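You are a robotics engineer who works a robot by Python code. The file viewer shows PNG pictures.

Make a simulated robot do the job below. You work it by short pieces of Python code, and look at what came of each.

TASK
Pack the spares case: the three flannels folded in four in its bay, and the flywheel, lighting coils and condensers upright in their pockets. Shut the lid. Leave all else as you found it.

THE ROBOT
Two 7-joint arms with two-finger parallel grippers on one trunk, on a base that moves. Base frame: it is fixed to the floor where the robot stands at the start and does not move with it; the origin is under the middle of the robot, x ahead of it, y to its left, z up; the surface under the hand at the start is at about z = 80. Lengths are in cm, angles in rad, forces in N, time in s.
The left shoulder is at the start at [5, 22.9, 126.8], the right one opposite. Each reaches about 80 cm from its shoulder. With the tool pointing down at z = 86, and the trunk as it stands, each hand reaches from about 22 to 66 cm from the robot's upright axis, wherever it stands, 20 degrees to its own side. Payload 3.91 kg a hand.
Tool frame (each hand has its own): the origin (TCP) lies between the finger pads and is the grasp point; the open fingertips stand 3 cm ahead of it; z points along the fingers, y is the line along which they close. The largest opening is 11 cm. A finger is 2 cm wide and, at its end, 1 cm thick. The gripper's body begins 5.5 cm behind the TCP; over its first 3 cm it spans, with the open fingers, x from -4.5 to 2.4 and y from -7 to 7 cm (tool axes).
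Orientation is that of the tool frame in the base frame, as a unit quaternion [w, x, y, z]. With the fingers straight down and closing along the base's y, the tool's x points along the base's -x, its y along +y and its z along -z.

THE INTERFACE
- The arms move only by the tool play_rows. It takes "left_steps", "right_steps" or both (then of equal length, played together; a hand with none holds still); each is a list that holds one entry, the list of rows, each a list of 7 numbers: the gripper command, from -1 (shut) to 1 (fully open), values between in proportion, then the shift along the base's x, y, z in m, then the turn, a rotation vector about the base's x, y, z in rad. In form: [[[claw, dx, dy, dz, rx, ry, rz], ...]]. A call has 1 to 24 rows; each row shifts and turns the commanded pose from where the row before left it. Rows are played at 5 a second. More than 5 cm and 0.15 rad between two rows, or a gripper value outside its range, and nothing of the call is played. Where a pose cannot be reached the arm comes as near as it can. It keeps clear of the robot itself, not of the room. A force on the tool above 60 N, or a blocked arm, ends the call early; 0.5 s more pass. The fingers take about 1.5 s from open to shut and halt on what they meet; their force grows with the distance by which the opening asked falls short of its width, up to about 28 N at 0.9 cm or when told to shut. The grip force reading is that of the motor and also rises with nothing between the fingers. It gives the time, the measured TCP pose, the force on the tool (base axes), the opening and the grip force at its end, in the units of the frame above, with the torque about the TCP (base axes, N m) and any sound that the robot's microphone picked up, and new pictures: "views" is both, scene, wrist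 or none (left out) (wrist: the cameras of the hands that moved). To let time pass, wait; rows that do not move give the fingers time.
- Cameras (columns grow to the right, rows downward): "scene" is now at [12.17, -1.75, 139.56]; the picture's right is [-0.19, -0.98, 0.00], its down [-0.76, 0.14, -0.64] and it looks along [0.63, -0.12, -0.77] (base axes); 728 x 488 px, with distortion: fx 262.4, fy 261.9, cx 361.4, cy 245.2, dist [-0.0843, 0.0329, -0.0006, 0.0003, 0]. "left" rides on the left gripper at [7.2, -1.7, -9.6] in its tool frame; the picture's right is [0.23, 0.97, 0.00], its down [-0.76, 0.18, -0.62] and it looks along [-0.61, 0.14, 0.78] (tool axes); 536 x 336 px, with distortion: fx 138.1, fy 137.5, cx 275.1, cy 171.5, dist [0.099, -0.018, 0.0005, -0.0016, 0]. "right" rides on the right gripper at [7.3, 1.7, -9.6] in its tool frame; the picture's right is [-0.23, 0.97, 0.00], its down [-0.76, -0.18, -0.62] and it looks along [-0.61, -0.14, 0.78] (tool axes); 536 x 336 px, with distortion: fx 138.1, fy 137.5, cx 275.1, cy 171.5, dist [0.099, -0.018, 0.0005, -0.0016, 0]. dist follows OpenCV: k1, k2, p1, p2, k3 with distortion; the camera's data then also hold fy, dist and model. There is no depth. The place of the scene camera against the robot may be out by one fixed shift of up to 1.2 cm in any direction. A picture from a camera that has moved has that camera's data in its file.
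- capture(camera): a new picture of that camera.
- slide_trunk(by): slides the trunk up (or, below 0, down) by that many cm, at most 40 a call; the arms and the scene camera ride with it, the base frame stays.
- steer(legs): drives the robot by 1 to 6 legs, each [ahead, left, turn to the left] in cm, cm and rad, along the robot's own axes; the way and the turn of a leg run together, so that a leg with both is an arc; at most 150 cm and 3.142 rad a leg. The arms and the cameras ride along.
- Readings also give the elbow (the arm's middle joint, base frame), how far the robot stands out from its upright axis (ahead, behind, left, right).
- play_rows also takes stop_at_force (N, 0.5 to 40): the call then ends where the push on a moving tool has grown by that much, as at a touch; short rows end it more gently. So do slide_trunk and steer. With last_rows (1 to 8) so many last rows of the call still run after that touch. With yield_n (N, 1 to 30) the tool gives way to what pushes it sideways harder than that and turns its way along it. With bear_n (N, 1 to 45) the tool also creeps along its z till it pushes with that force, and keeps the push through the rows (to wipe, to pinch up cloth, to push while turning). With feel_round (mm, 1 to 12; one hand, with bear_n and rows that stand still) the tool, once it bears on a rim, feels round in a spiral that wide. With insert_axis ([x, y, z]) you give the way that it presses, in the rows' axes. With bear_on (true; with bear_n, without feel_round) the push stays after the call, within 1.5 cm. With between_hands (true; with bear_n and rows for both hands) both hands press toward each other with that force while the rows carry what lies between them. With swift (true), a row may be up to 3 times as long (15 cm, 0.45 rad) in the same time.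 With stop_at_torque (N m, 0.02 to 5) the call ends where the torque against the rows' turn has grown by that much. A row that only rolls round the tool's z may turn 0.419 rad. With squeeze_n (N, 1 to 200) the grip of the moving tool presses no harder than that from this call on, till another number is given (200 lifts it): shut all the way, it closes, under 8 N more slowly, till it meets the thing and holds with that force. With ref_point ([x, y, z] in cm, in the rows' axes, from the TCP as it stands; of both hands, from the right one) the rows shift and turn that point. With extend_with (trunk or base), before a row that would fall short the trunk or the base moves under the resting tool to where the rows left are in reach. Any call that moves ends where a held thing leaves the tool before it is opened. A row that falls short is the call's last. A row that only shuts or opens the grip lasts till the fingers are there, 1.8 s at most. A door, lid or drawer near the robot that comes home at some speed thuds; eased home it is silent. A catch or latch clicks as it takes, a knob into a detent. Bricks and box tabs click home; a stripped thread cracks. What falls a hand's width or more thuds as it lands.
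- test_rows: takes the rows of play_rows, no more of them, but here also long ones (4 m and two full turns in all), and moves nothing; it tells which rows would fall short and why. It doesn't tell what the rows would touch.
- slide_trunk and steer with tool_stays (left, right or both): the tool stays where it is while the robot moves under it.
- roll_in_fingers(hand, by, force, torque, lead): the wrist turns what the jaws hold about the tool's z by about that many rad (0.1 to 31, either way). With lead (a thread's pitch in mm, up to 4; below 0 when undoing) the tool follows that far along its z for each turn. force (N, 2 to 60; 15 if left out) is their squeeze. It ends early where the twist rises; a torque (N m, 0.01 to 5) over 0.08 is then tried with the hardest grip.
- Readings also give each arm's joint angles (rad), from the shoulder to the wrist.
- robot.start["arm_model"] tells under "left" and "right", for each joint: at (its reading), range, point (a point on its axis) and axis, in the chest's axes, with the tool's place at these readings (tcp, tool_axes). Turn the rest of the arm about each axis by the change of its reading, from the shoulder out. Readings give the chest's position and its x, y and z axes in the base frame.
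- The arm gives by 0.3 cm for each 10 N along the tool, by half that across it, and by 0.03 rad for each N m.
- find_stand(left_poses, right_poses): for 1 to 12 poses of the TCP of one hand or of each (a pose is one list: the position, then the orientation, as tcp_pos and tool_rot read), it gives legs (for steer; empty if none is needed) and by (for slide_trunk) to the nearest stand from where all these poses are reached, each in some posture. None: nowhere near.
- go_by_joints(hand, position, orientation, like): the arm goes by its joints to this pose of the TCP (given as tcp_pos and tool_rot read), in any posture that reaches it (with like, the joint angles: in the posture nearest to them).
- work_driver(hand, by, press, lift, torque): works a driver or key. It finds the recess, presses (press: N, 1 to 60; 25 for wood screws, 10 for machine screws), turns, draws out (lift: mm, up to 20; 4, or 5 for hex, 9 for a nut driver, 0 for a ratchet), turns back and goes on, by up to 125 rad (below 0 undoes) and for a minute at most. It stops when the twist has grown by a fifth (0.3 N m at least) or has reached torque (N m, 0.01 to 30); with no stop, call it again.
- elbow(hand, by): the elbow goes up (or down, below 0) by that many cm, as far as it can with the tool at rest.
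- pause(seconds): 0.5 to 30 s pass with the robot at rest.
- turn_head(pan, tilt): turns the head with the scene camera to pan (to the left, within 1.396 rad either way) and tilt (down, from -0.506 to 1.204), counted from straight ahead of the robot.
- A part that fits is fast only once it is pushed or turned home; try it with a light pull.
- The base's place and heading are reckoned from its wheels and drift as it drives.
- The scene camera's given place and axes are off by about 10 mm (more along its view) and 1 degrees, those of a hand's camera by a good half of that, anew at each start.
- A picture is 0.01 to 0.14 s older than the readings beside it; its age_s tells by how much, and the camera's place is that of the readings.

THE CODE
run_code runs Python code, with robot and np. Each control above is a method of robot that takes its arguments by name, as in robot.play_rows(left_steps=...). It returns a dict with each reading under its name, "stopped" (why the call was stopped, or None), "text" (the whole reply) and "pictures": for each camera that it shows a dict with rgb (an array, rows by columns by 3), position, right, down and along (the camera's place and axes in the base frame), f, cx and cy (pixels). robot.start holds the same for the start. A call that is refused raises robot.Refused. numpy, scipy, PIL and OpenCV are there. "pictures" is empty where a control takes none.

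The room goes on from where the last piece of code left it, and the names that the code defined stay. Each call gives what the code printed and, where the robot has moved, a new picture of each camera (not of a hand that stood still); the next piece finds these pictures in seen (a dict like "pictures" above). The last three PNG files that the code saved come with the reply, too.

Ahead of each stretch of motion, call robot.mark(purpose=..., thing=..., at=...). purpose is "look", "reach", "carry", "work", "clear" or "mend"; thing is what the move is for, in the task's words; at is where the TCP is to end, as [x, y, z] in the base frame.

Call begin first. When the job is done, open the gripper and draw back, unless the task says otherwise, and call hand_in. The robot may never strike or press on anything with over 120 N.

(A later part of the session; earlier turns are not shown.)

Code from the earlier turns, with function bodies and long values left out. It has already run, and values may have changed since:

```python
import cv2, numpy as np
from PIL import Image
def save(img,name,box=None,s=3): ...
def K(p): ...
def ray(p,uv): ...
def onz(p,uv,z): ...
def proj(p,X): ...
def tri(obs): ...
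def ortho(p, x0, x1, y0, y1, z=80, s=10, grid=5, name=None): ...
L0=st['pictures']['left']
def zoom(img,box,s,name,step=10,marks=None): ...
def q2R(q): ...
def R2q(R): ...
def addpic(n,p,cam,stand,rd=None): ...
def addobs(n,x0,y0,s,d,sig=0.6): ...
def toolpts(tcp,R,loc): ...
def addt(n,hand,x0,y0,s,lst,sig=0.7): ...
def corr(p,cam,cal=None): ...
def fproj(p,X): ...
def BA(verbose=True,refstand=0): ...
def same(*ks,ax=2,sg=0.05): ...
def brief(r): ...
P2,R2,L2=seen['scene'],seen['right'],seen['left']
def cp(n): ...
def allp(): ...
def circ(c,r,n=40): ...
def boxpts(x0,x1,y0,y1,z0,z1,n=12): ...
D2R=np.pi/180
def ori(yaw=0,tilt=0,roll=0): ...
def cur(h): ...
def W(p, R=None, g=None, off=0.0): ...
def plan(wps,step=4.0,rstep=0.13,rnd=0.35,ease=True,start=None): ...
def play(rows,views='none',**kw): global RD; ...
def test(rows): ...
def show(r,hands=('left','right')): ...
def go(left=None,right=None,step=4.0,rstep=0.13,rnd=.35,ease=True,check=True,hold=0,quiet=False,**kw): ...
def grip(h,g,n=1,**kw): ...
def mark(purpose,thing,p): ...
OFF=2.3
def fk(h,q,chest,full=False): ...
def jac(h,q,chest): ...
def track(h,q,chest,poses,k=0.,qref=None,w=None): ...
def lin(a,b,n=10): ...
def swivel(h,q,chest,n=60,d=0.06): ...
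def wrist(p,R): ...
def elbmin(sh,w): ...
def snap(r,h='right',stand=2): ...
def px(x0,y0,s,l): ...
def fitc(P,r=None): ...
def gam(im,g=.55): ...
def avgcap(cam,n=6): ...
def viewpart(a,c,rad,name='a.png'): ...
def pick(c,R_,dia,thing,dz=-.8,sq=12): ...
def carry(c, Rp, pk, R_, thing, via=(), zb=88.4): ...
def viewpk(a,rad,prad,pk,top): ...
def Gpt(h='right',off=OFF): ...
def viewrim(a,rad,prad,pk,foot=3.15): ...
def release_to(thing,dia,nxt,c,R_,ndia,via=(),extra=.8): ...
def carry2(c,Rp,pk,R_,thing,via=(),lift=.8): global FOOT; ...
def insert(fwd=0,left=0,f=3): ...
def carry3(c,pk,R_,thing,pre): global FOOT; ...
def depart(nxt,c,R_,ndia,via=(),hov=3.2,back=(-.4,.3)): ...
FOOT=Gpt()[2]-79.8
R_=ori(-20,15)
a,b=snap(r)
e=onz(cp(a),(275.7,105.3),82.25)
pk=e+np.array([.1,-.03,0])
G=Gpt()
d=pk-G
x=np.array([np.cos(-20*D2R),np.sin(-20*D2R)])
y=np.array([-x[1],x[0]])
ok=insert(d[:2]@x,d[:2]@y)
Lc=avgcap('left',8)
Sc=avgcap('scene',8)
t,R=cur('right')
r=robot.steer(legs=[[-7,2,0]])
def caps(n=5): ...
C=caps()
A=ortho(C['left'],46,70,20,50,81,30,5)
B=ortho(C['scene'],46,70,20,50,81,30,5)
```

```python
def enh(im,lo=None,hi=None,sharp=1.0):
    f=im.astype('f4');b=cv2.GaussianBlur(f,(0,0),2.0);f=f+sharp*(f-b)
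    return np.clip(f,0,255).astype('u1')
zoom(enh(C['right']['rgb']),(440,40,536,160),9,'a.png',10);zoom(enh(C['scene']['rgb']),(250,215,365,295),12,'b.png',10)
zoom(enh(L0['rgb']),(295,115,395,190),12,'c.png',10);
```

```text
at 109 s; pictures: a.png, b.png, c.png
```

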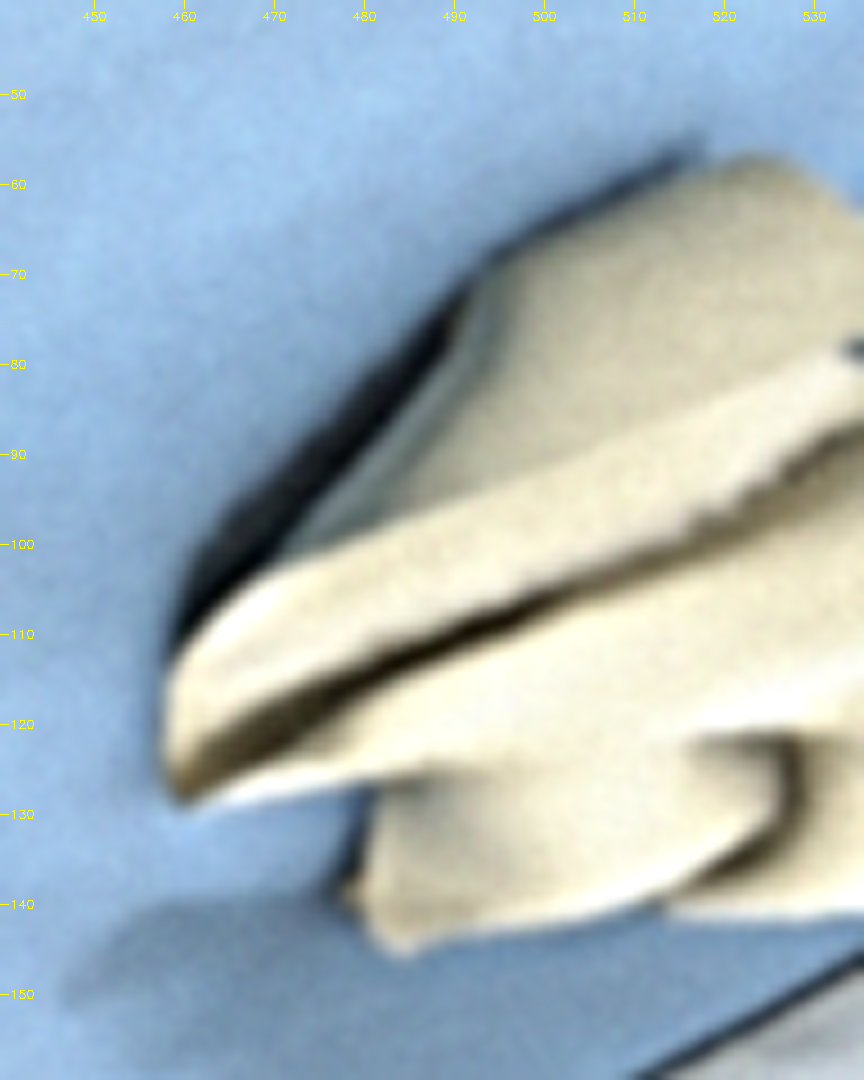

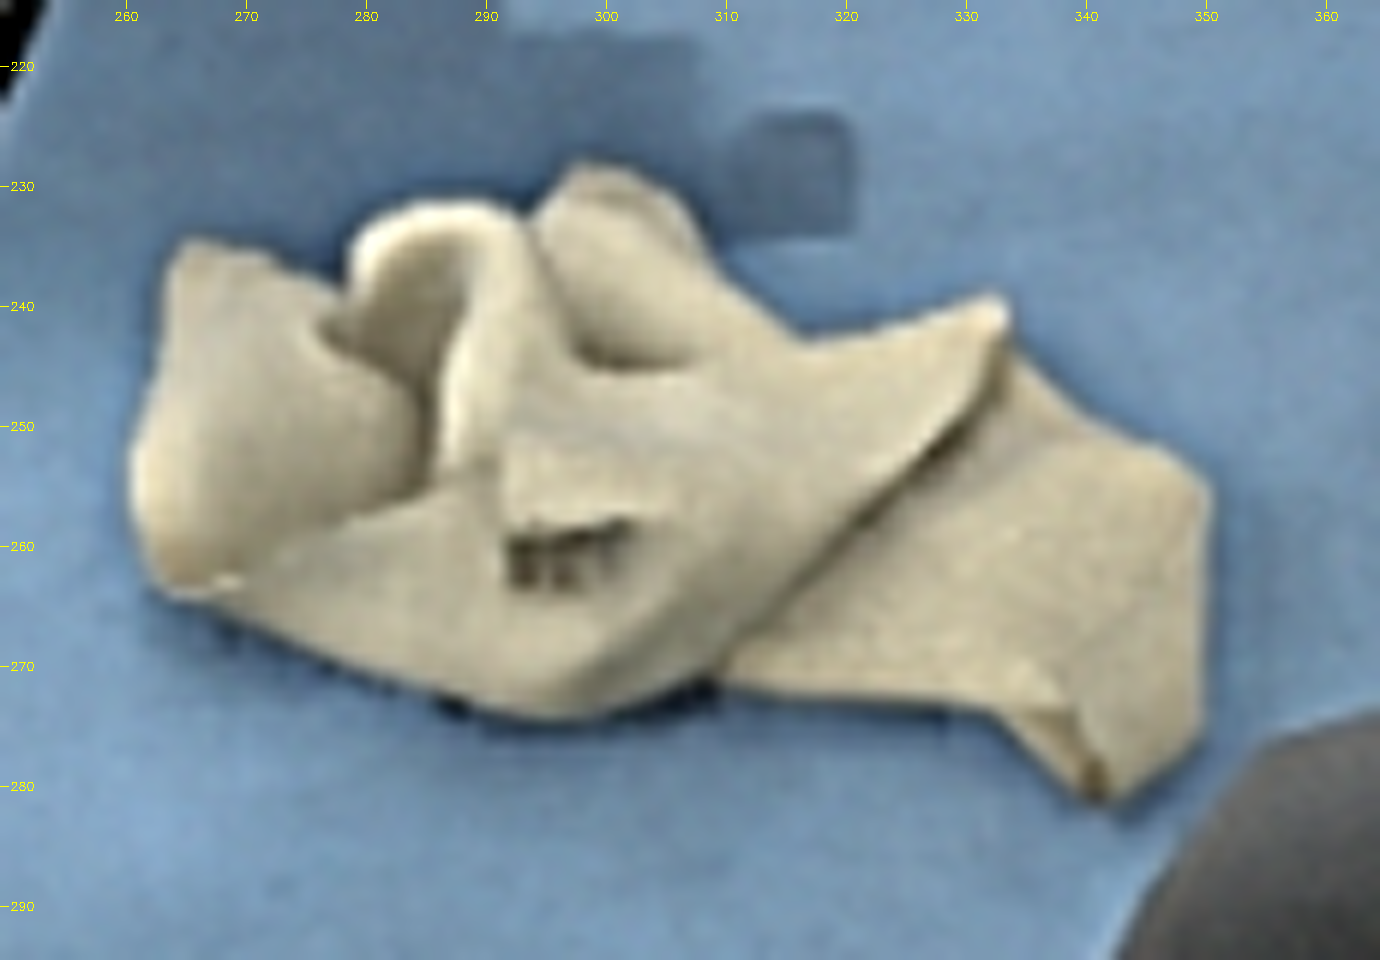

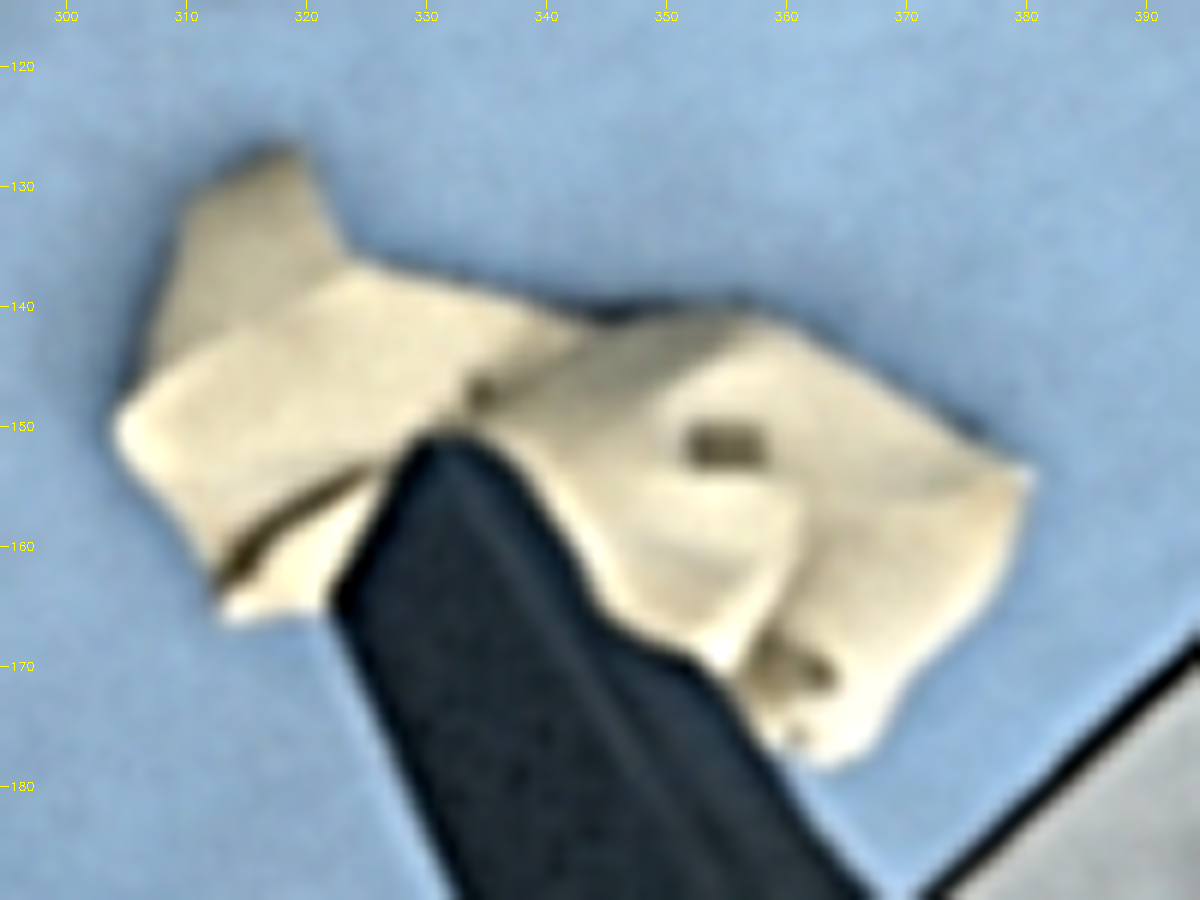

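```python
C1,e=tri([(C['scene'],(291.9,258.7)),(C['left'],(299,28))]);print(C1,e)
print(tri([(C['scene'],(332,240)),(C['left'],(245,79.5)),(C['right'],(460,128))]))
wl=W(C1+[.5,.5,7],ori(-42,15),5.0,3);wr=W([53,21,88],ori(15,10),4.0,3)
mark('reach','flannel',wl[0])
r=go(left=[wl],right=[wr],step=4)
C=caps()
zoom(enh(C['left']['rgb'],sharp=.6),(150,10,400,200),6,'a.png',20);zoom(enh(C['right']['rgb'],sharp=.6),(250,20,500,200),6,'b.png',20);
```

```text
[54.697 36.408 83.852] [0.06960068360786581, 0.06960068360786247]
(array([62.209, 29.353, 80.644]), [0.1046762307664137, 0.1986526955763399, 0.10288880656896464])
t 111.7 stopped None
  left [54.61, 37.37, 93.64] [0.12, 0.359, 0.925, -0.047] F [0.2, -0.1, 0.7] gap 4.96 g 0.0 elb [38.2, 67.81, 111.21] q [ 1.24  1.   -1.38  2.22 -1.88  1.38 -2.68]
  right [52.47, 20.89, 90.91] [0.084, -0.131, 0.988, 0.011] F [-0.6, -0.6, 0.0] gap 3.91 g 0.1 elb [47.7, -9.21, 102.91] q [ 1.08  0.26 -1.34  1.95  0.99 -1.78  1.28]
   left joints allow a turn about the tool's z of: [0.349, -5.934] | right joints allow a turn about the tool's z of: [1.92, -4.538] | stands out: [43.0, 30.0, 54.0, 35.0] | chest position: [15.64, 19.88, 116.76] | stops so far: 1
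at 112 s; pictures: scene, right, left, a.png, b.png
```

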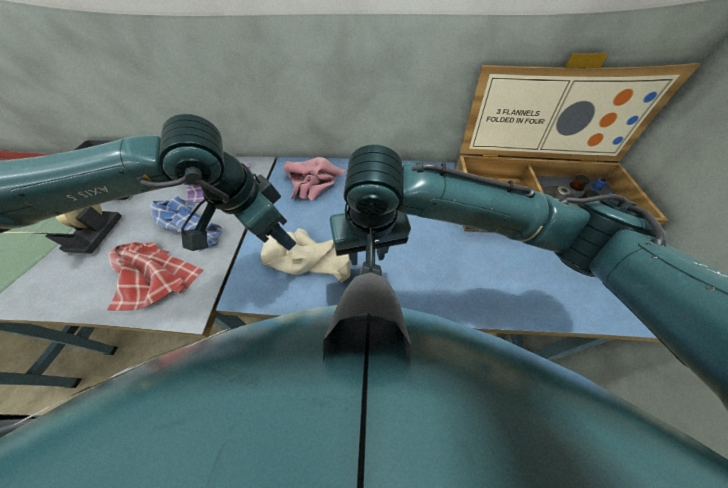

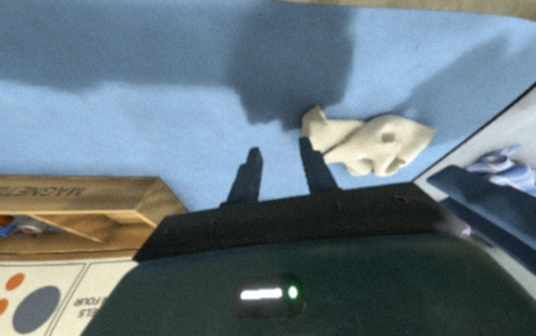

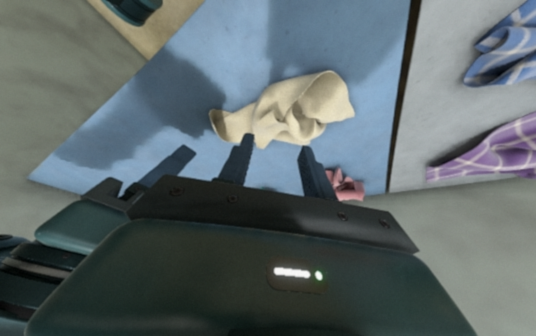

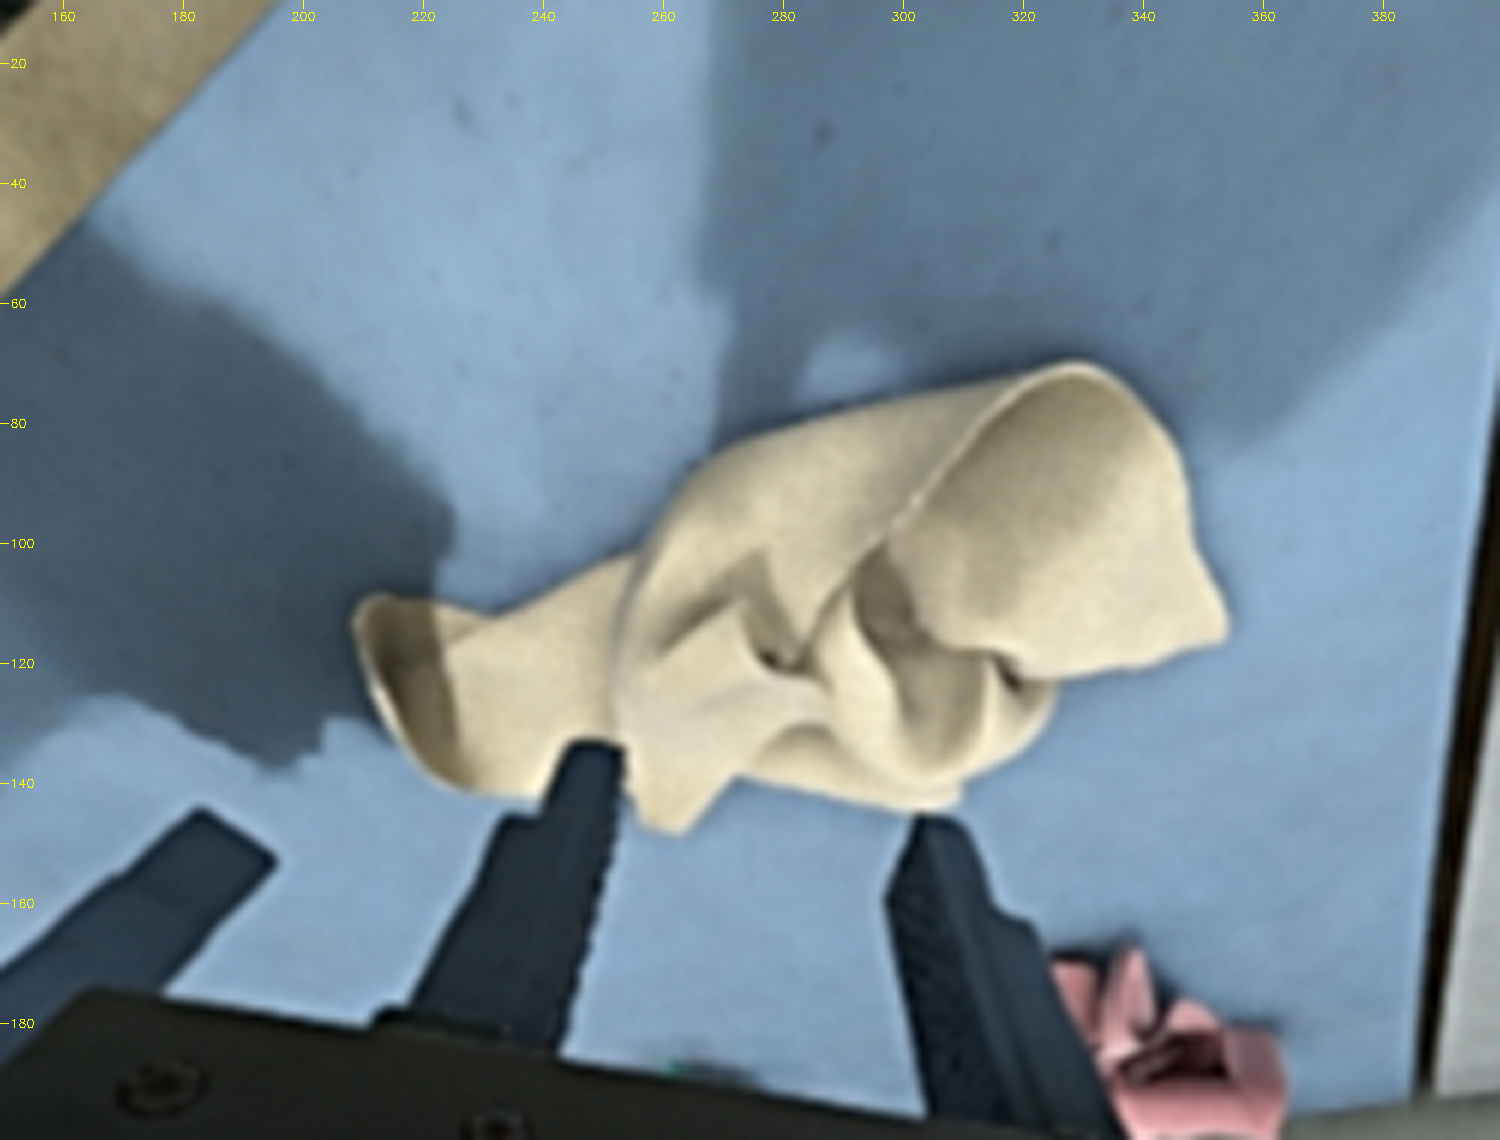

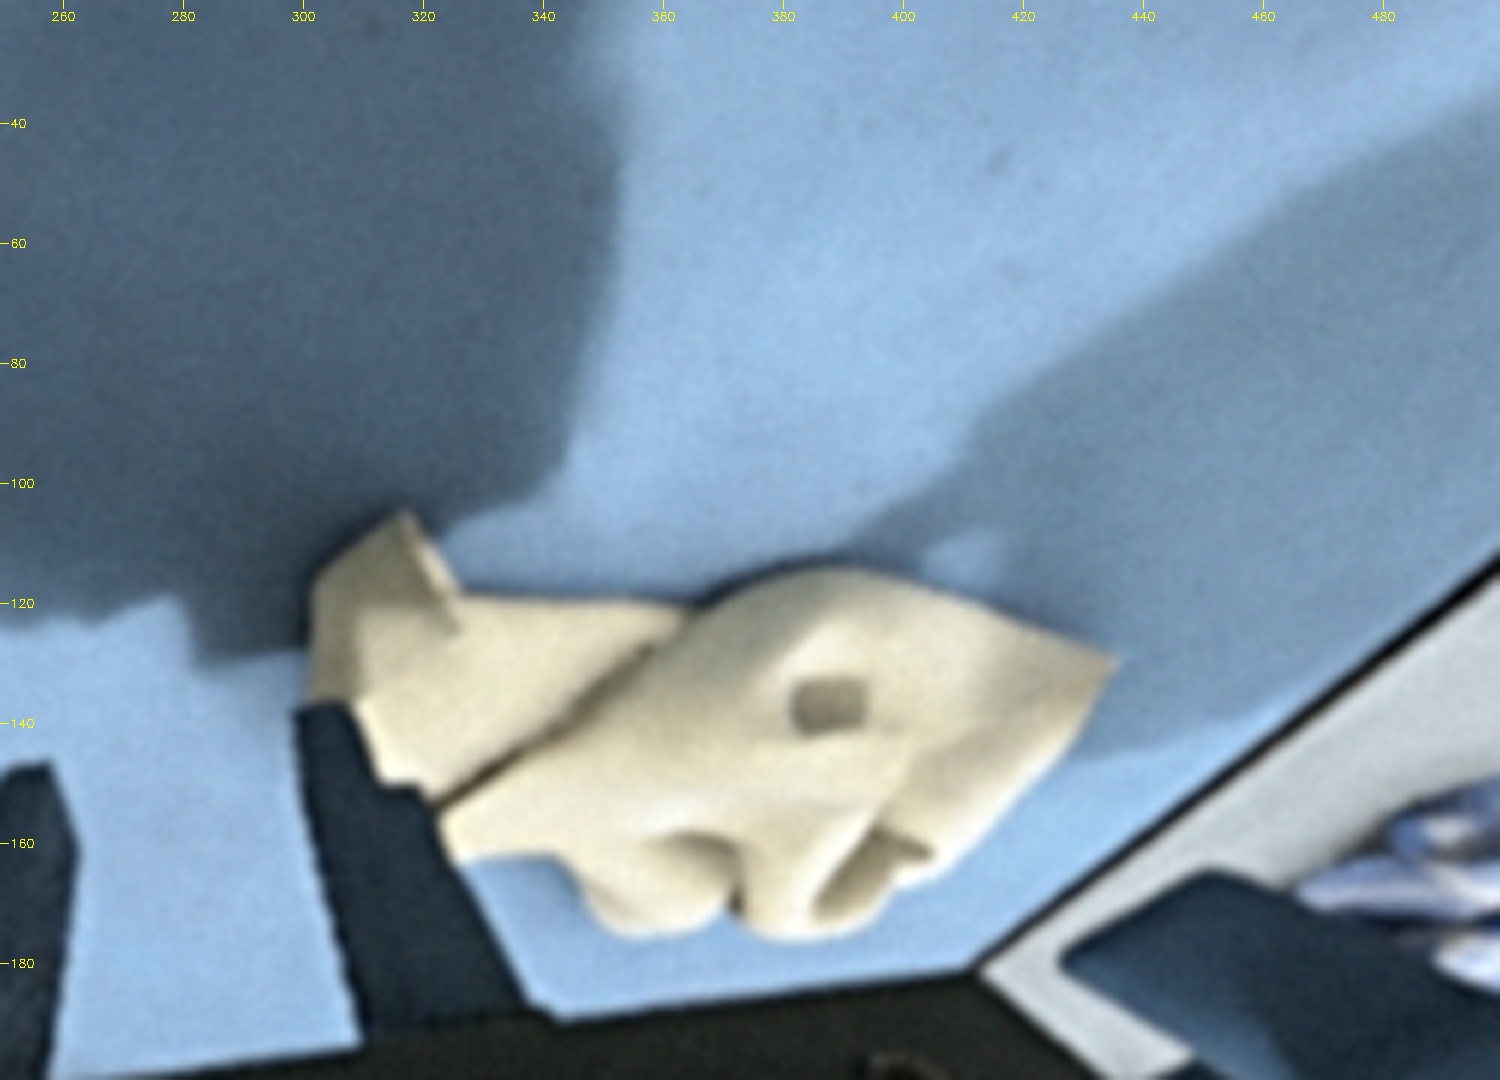

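```python
Cprev=C
C1b,e=tri([(C['left'],(272.7,107.8)),(C['right'],(401.5,142.5))]);print('C1',C1b,e)
C3=onz(C['left'],(354,115),80.1);print('C3',C3,onz(C['left'],[(348,100),(340,120),(322,122)],80.2))
print('flap',onz(C['left'],[(257,120),(279,121)],83.2))
Rr_=ori(48,0,-12);print(Rr_.apply([0,1,0]),Rr_.apply([0,0,1]))
u=np.array([.74,-.67,0])
wr=W(C1+u*1.2+[0,0,3.0],Rr_,4.6,3);wl=W([65,48,87],ori(-45,15),4.5,3)
mark('reach','flannel',wr[0])
r=go(left=[W([61,46,95]),wl],right=[W([53.3,26,91.5],ori(30,5,-4)),wr],step=4)
C=caps()
t,R=cur('right')
zoom(enh(C['left']['rgb'],sharp=.6),(110,20,360,200),6,'a.png',20,fproj(C['left'],[C1,C3]));zoom(enh(C['right']['rgb'],sharp=.6),(200,70,360,200),9,'b.png',10,fproj(C['right'],[C1,C1+u*1.2]));
```

```text
C1 [54.271 36.422 84.489] [0.1974472652280007, 0.19744726522799866]
C3 [63.183 45.599 80.1  ] [[60.214 45.101 80.2  ]
 [62.991 43.63  80.2  ]
 [61.985 41.051 80.2  ]]
flap [[55.116 33.016 83.2  ]
 [56.752 35.845 83.2  ]]
[-0.727  0.655 -0.208] [ 0.155 -0.139 -0.978]
Traceback (most recent call last):
  File "code47", line 10, in <module>
    r=go(left=[W([61,46,95]),wl],right=[W([53.3,26,91.5],ori(30,5,-4)),wr],step=4)
  File "code12", line 65, in go
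    if 'short' in t: raise RuntimeError(t)
                     ^^^^^^^^^^^^^^^^^^^^^
RuntimeError: left hand would fall short: row 4, 5, 6, 7 (row 4: joint 7 at its end (1 is at the shoulder); short by 1.5 cm and 0.0 rad; another posture of the arm reaches the last pose; with extend_with the robot looks for a place from which the rows are in reach)
at 112 s; pictures: scene
```

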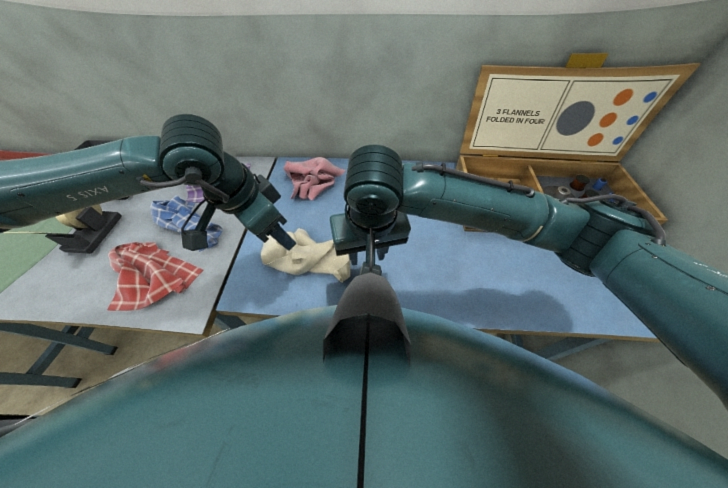

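```python
wr=W(C1+u*1.2+[0,0,3.2],Rr_,4.6,3);wl=W([65.5,48,87],ori(-18,10),4.5,3)
mark('reach','flannel',wr[0])
r=go(left=[W([61,46,95],ori(-28,12)),wl],right=[W([53.3,26,91.5],ori(30,5,-4)),wr],step=4)
C=caps()
zoom(enh(C['left']['rgb'],sharp=.6),(110,20,360,200),6,'a.png',20,fproj(C['left'],[C1,C3]));zoom(enh(C['right']['rgb'],sharp=.6),(200,70,360,200),9,'b.png',10,fproj(C['right'],[C1,C1+u*1.2]));
```

```text
t 113.7 stopped None
  left [65.03, 48.18, 89.99] [0.088, 0.152, 0.984, -0.014] F [0.1, -0.2, 0.6] gap 4.65 g 0.0 elb [38.21, 67.7, 110.69] q [ 1.22  1.   -1.36  1.74 -1.85  1.35 -2.71]
  right [55.1, 36.01, 90.03] [0.045, -0.404, 0.909, -0.096] F [-0.4, -0.1, 0.3] gap 4.51 g 0.0 elb [47.91, 8.89, 107.8] q [ 1.25 -0.33 -1.49  1.18  1.04 -1.74  0.63]
   left joints allow a turn about the tool's z of: [0.175, -5.76] | right joints allow a turn about the tool's z of: [2.269, -3.665] | stands out: [53.0, 30.0, 54.0, 30.0] | chest position: [15.65, 19.87, 116.76] | stops so far: 1
at 114 s; pictures: scene, right, left, a.png, b.png
```

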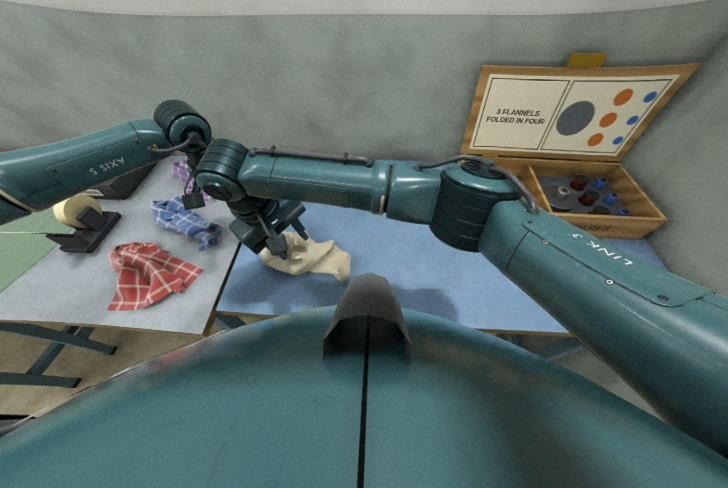

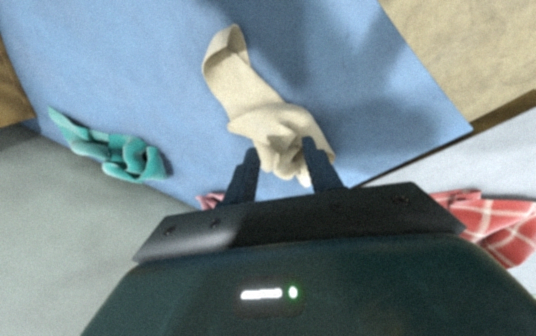

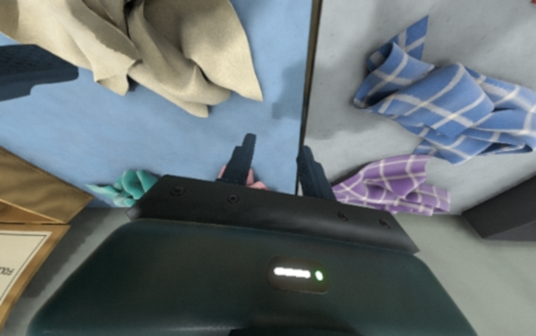

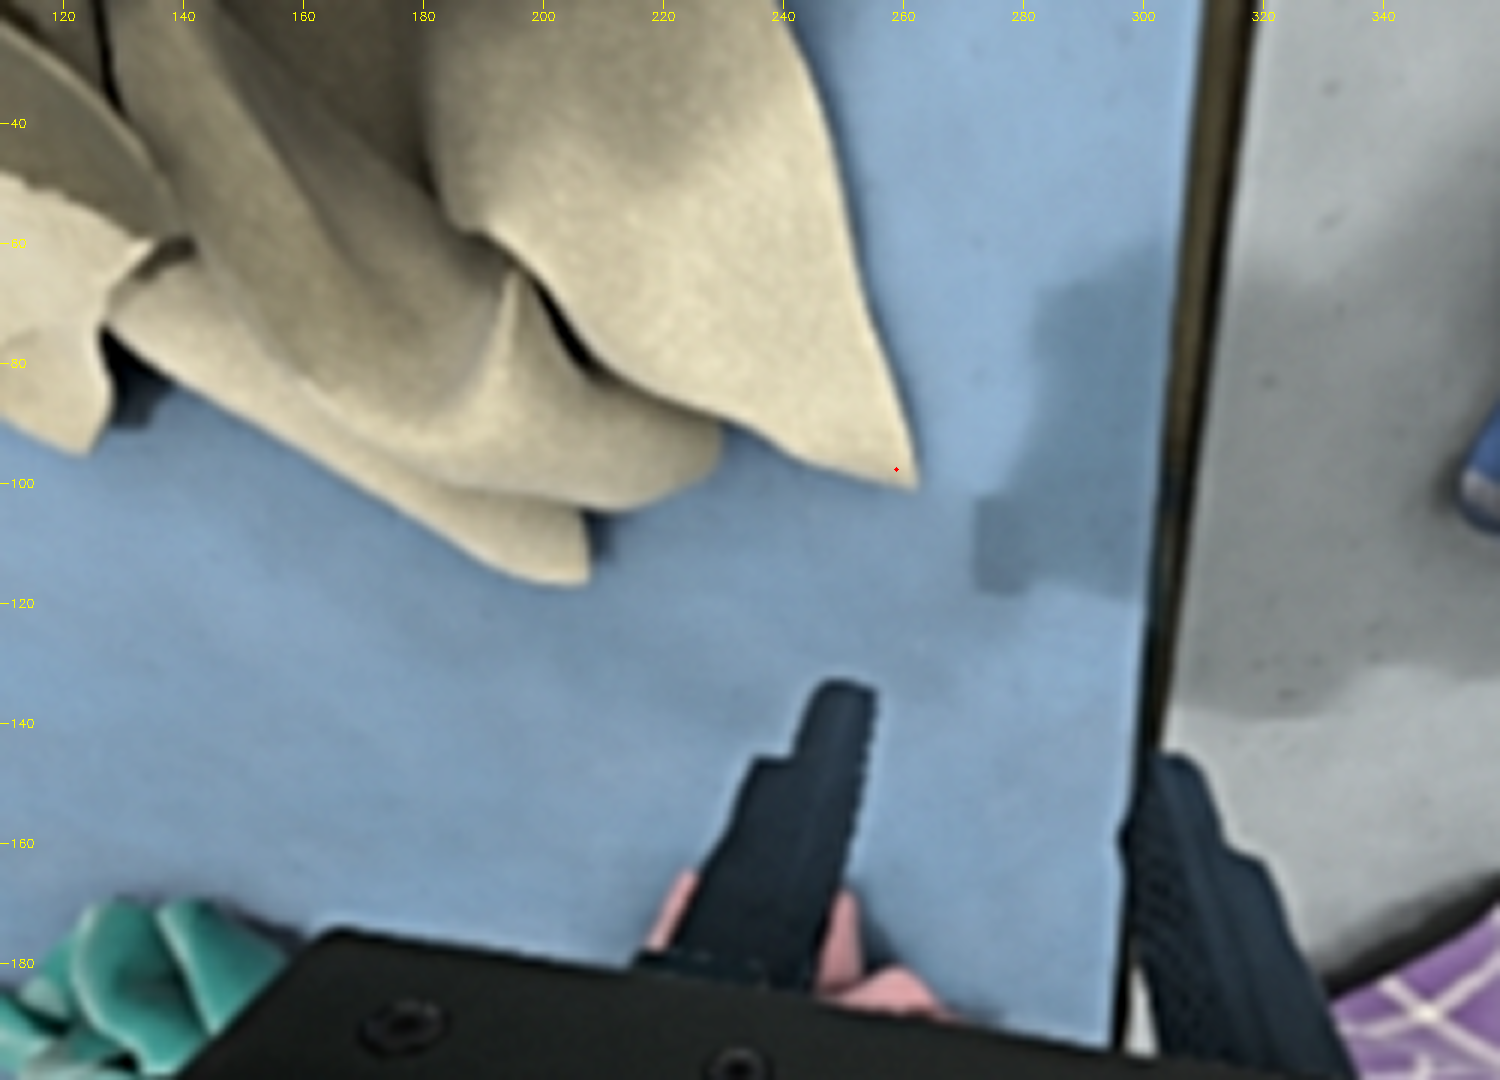

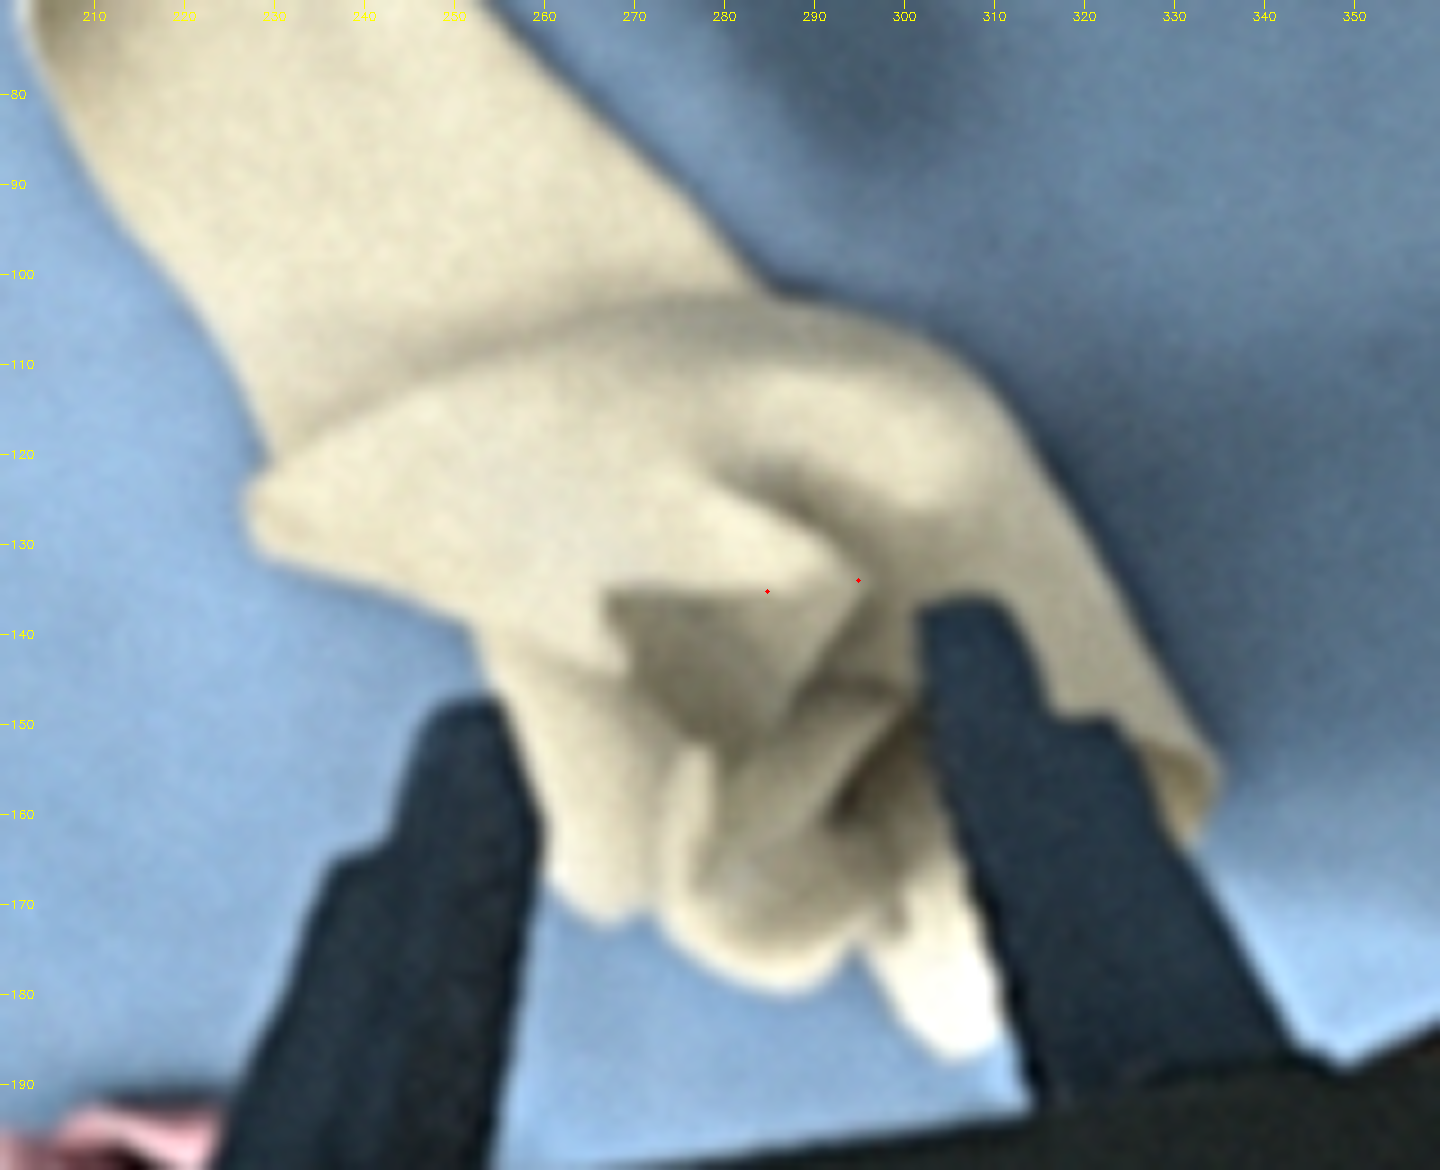

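```python
w=W([*(C1+u*1.1)[:2],82.9],Rr_,4.4,3);mark('reach','flannel',w[0])
r=go(right=[w],step=1.8,views='both');pa=r['pictures']
r=grip('right',0,squeeze_n=200,views='both');pb=r['pictures'];C=caps()
Image.fromarray(np.hstack([zoom(enh(pa['right']['rgb'],sharp=.5),(220,90,340,200),7,None),zoom(enh(C['right']['rgb'],sharp=.5),(220,90,340,200),7,None)])).save('a.png')
zoom(enh(C['left']['rgb'],sharp=.5),(0,0,280,150),5,'b.png',20);
```

```text
t 115.2 stopped None
  right [55.07, 36.07, 85.82] [0.042, -0.405, 0.909, -0.095] F [-0.4, -0.2, 0.1] gap 4.21 g 0.1 elb [47.19, 9.09, 106.19] q [ 1.19 -0.34 -1.56  1.12  1.02 -1.66  0.62]
   right joints allow a turn about the tool's z of: [2.094, -3.665] | stands out: [53.0, 30.0, 54.0, 30.0] | chest position: [15.64, 19.9, 116.84] | stops so far: 1
t 116.4 stopped None
  right [55.07, 36.07, 85.82] [0.042, -0.405, 0.909, -0.095] F [-0.4, -0.4, 0.1] gap 0.8 g 25.5 elb [47.19, 9.09, 106.19] q [ 1.19 -0.34 -1.56  1.12  1.02 -1.66  0.62]
   right joints allow a turn about the tool's z of: [2.094, -3.665] | stands out: [53.0, 30.0, 54.0, 30.0] | chest position: [15.64, 19.9, 116.84] | stops so far: 1
at 116 s; pictures: scene, right, a.png, b.png
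```

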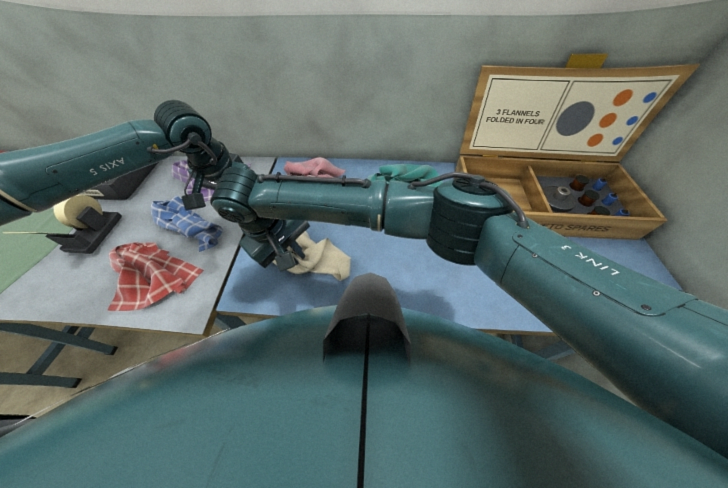

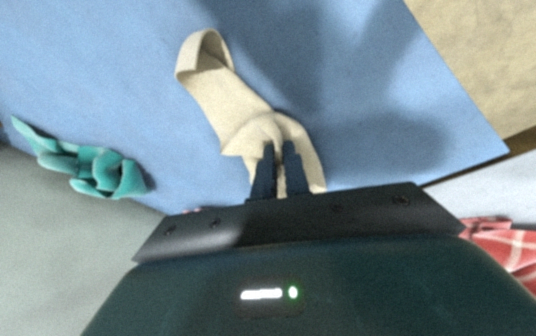

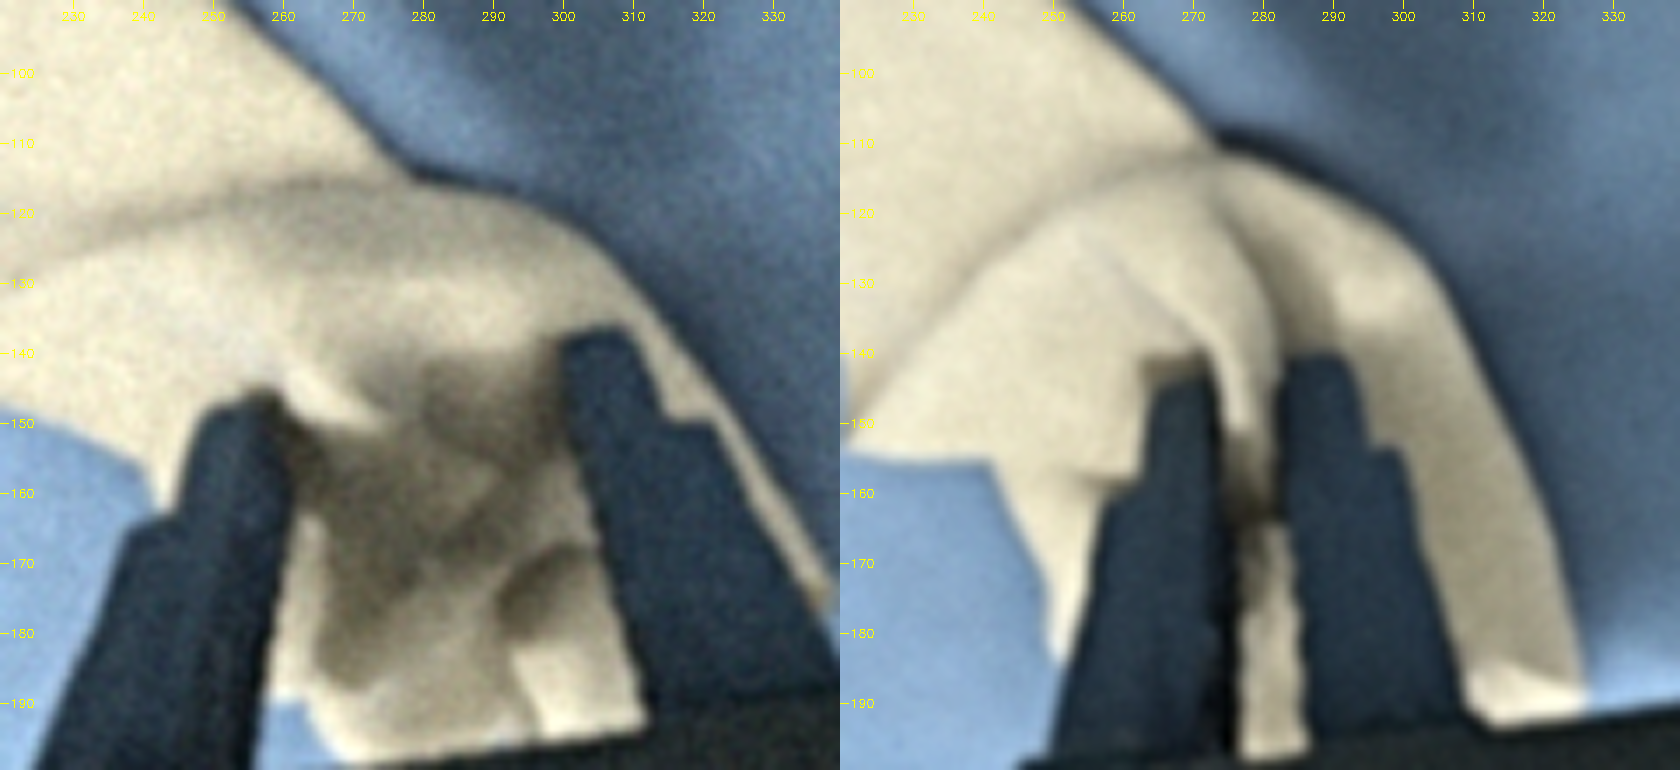

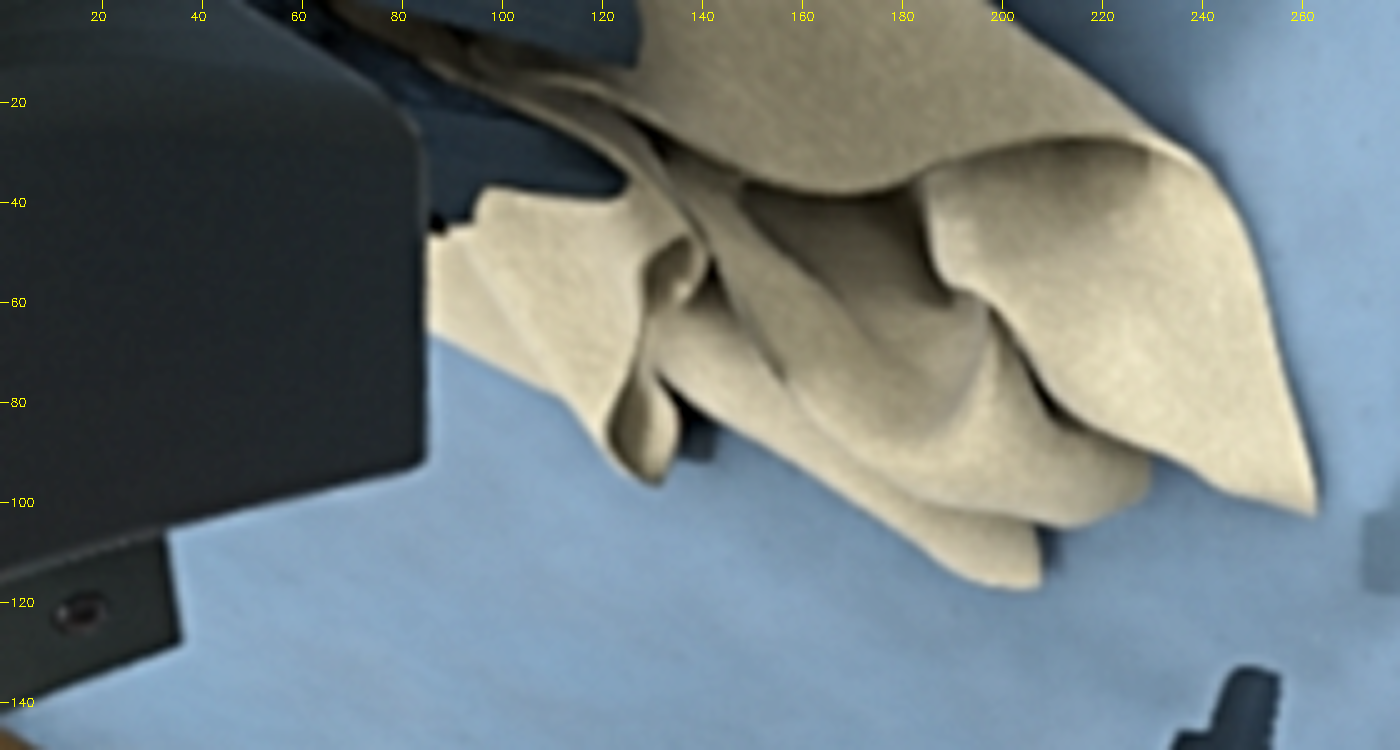

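```python
w=W([55,30,91],ori(50,5,0),None,3);mark('work','flannel',w[0])
r=go(right=[w],step=3)
C=caps()
def views(C,lb=(0,0,400,230),rb=(140,0,420,210),sb=(230,170,430,320)):
    zoom(enh(C['left']['rgb'],sharp=.5),lb,max(1,int(1400/(lb[2]-lb[0]))),'a.png',20);zoom(enh(C['right']['rgb'],sharp=.5),rb,max(1,int(1400/(rb[2]-rb[0]))),'b.png',20);zoom(enh(C['scene']['rgb'],sharp=.5),sb,max(1,int(1400/(sb[2]-sb[0]))),'c.png',20)
views(C,(0,0,340,200))
```

```text
t 117.9 stopped None
  right [54.81, 29.8, 93.98] [0.04, -0.424, 0.905, 0.019] F [-0.1, 0.0, -0.3] gap 0.77 g 24.8 elb [49.89, -0.7, 106.9] q [ 1.23 -0.01 -1.34  1.57  1.17 -1.72  0.62]
   right joints allow a turn about the tool's z of: [2.443, -3.665] | stands out: [53.0, 30.0, 54.0, 30.0] | chest position: [15.64, 19.91, 116.84] | stops so far: 1
at 118 s; pictures: scene, right, a.png, b.png, c.png
```

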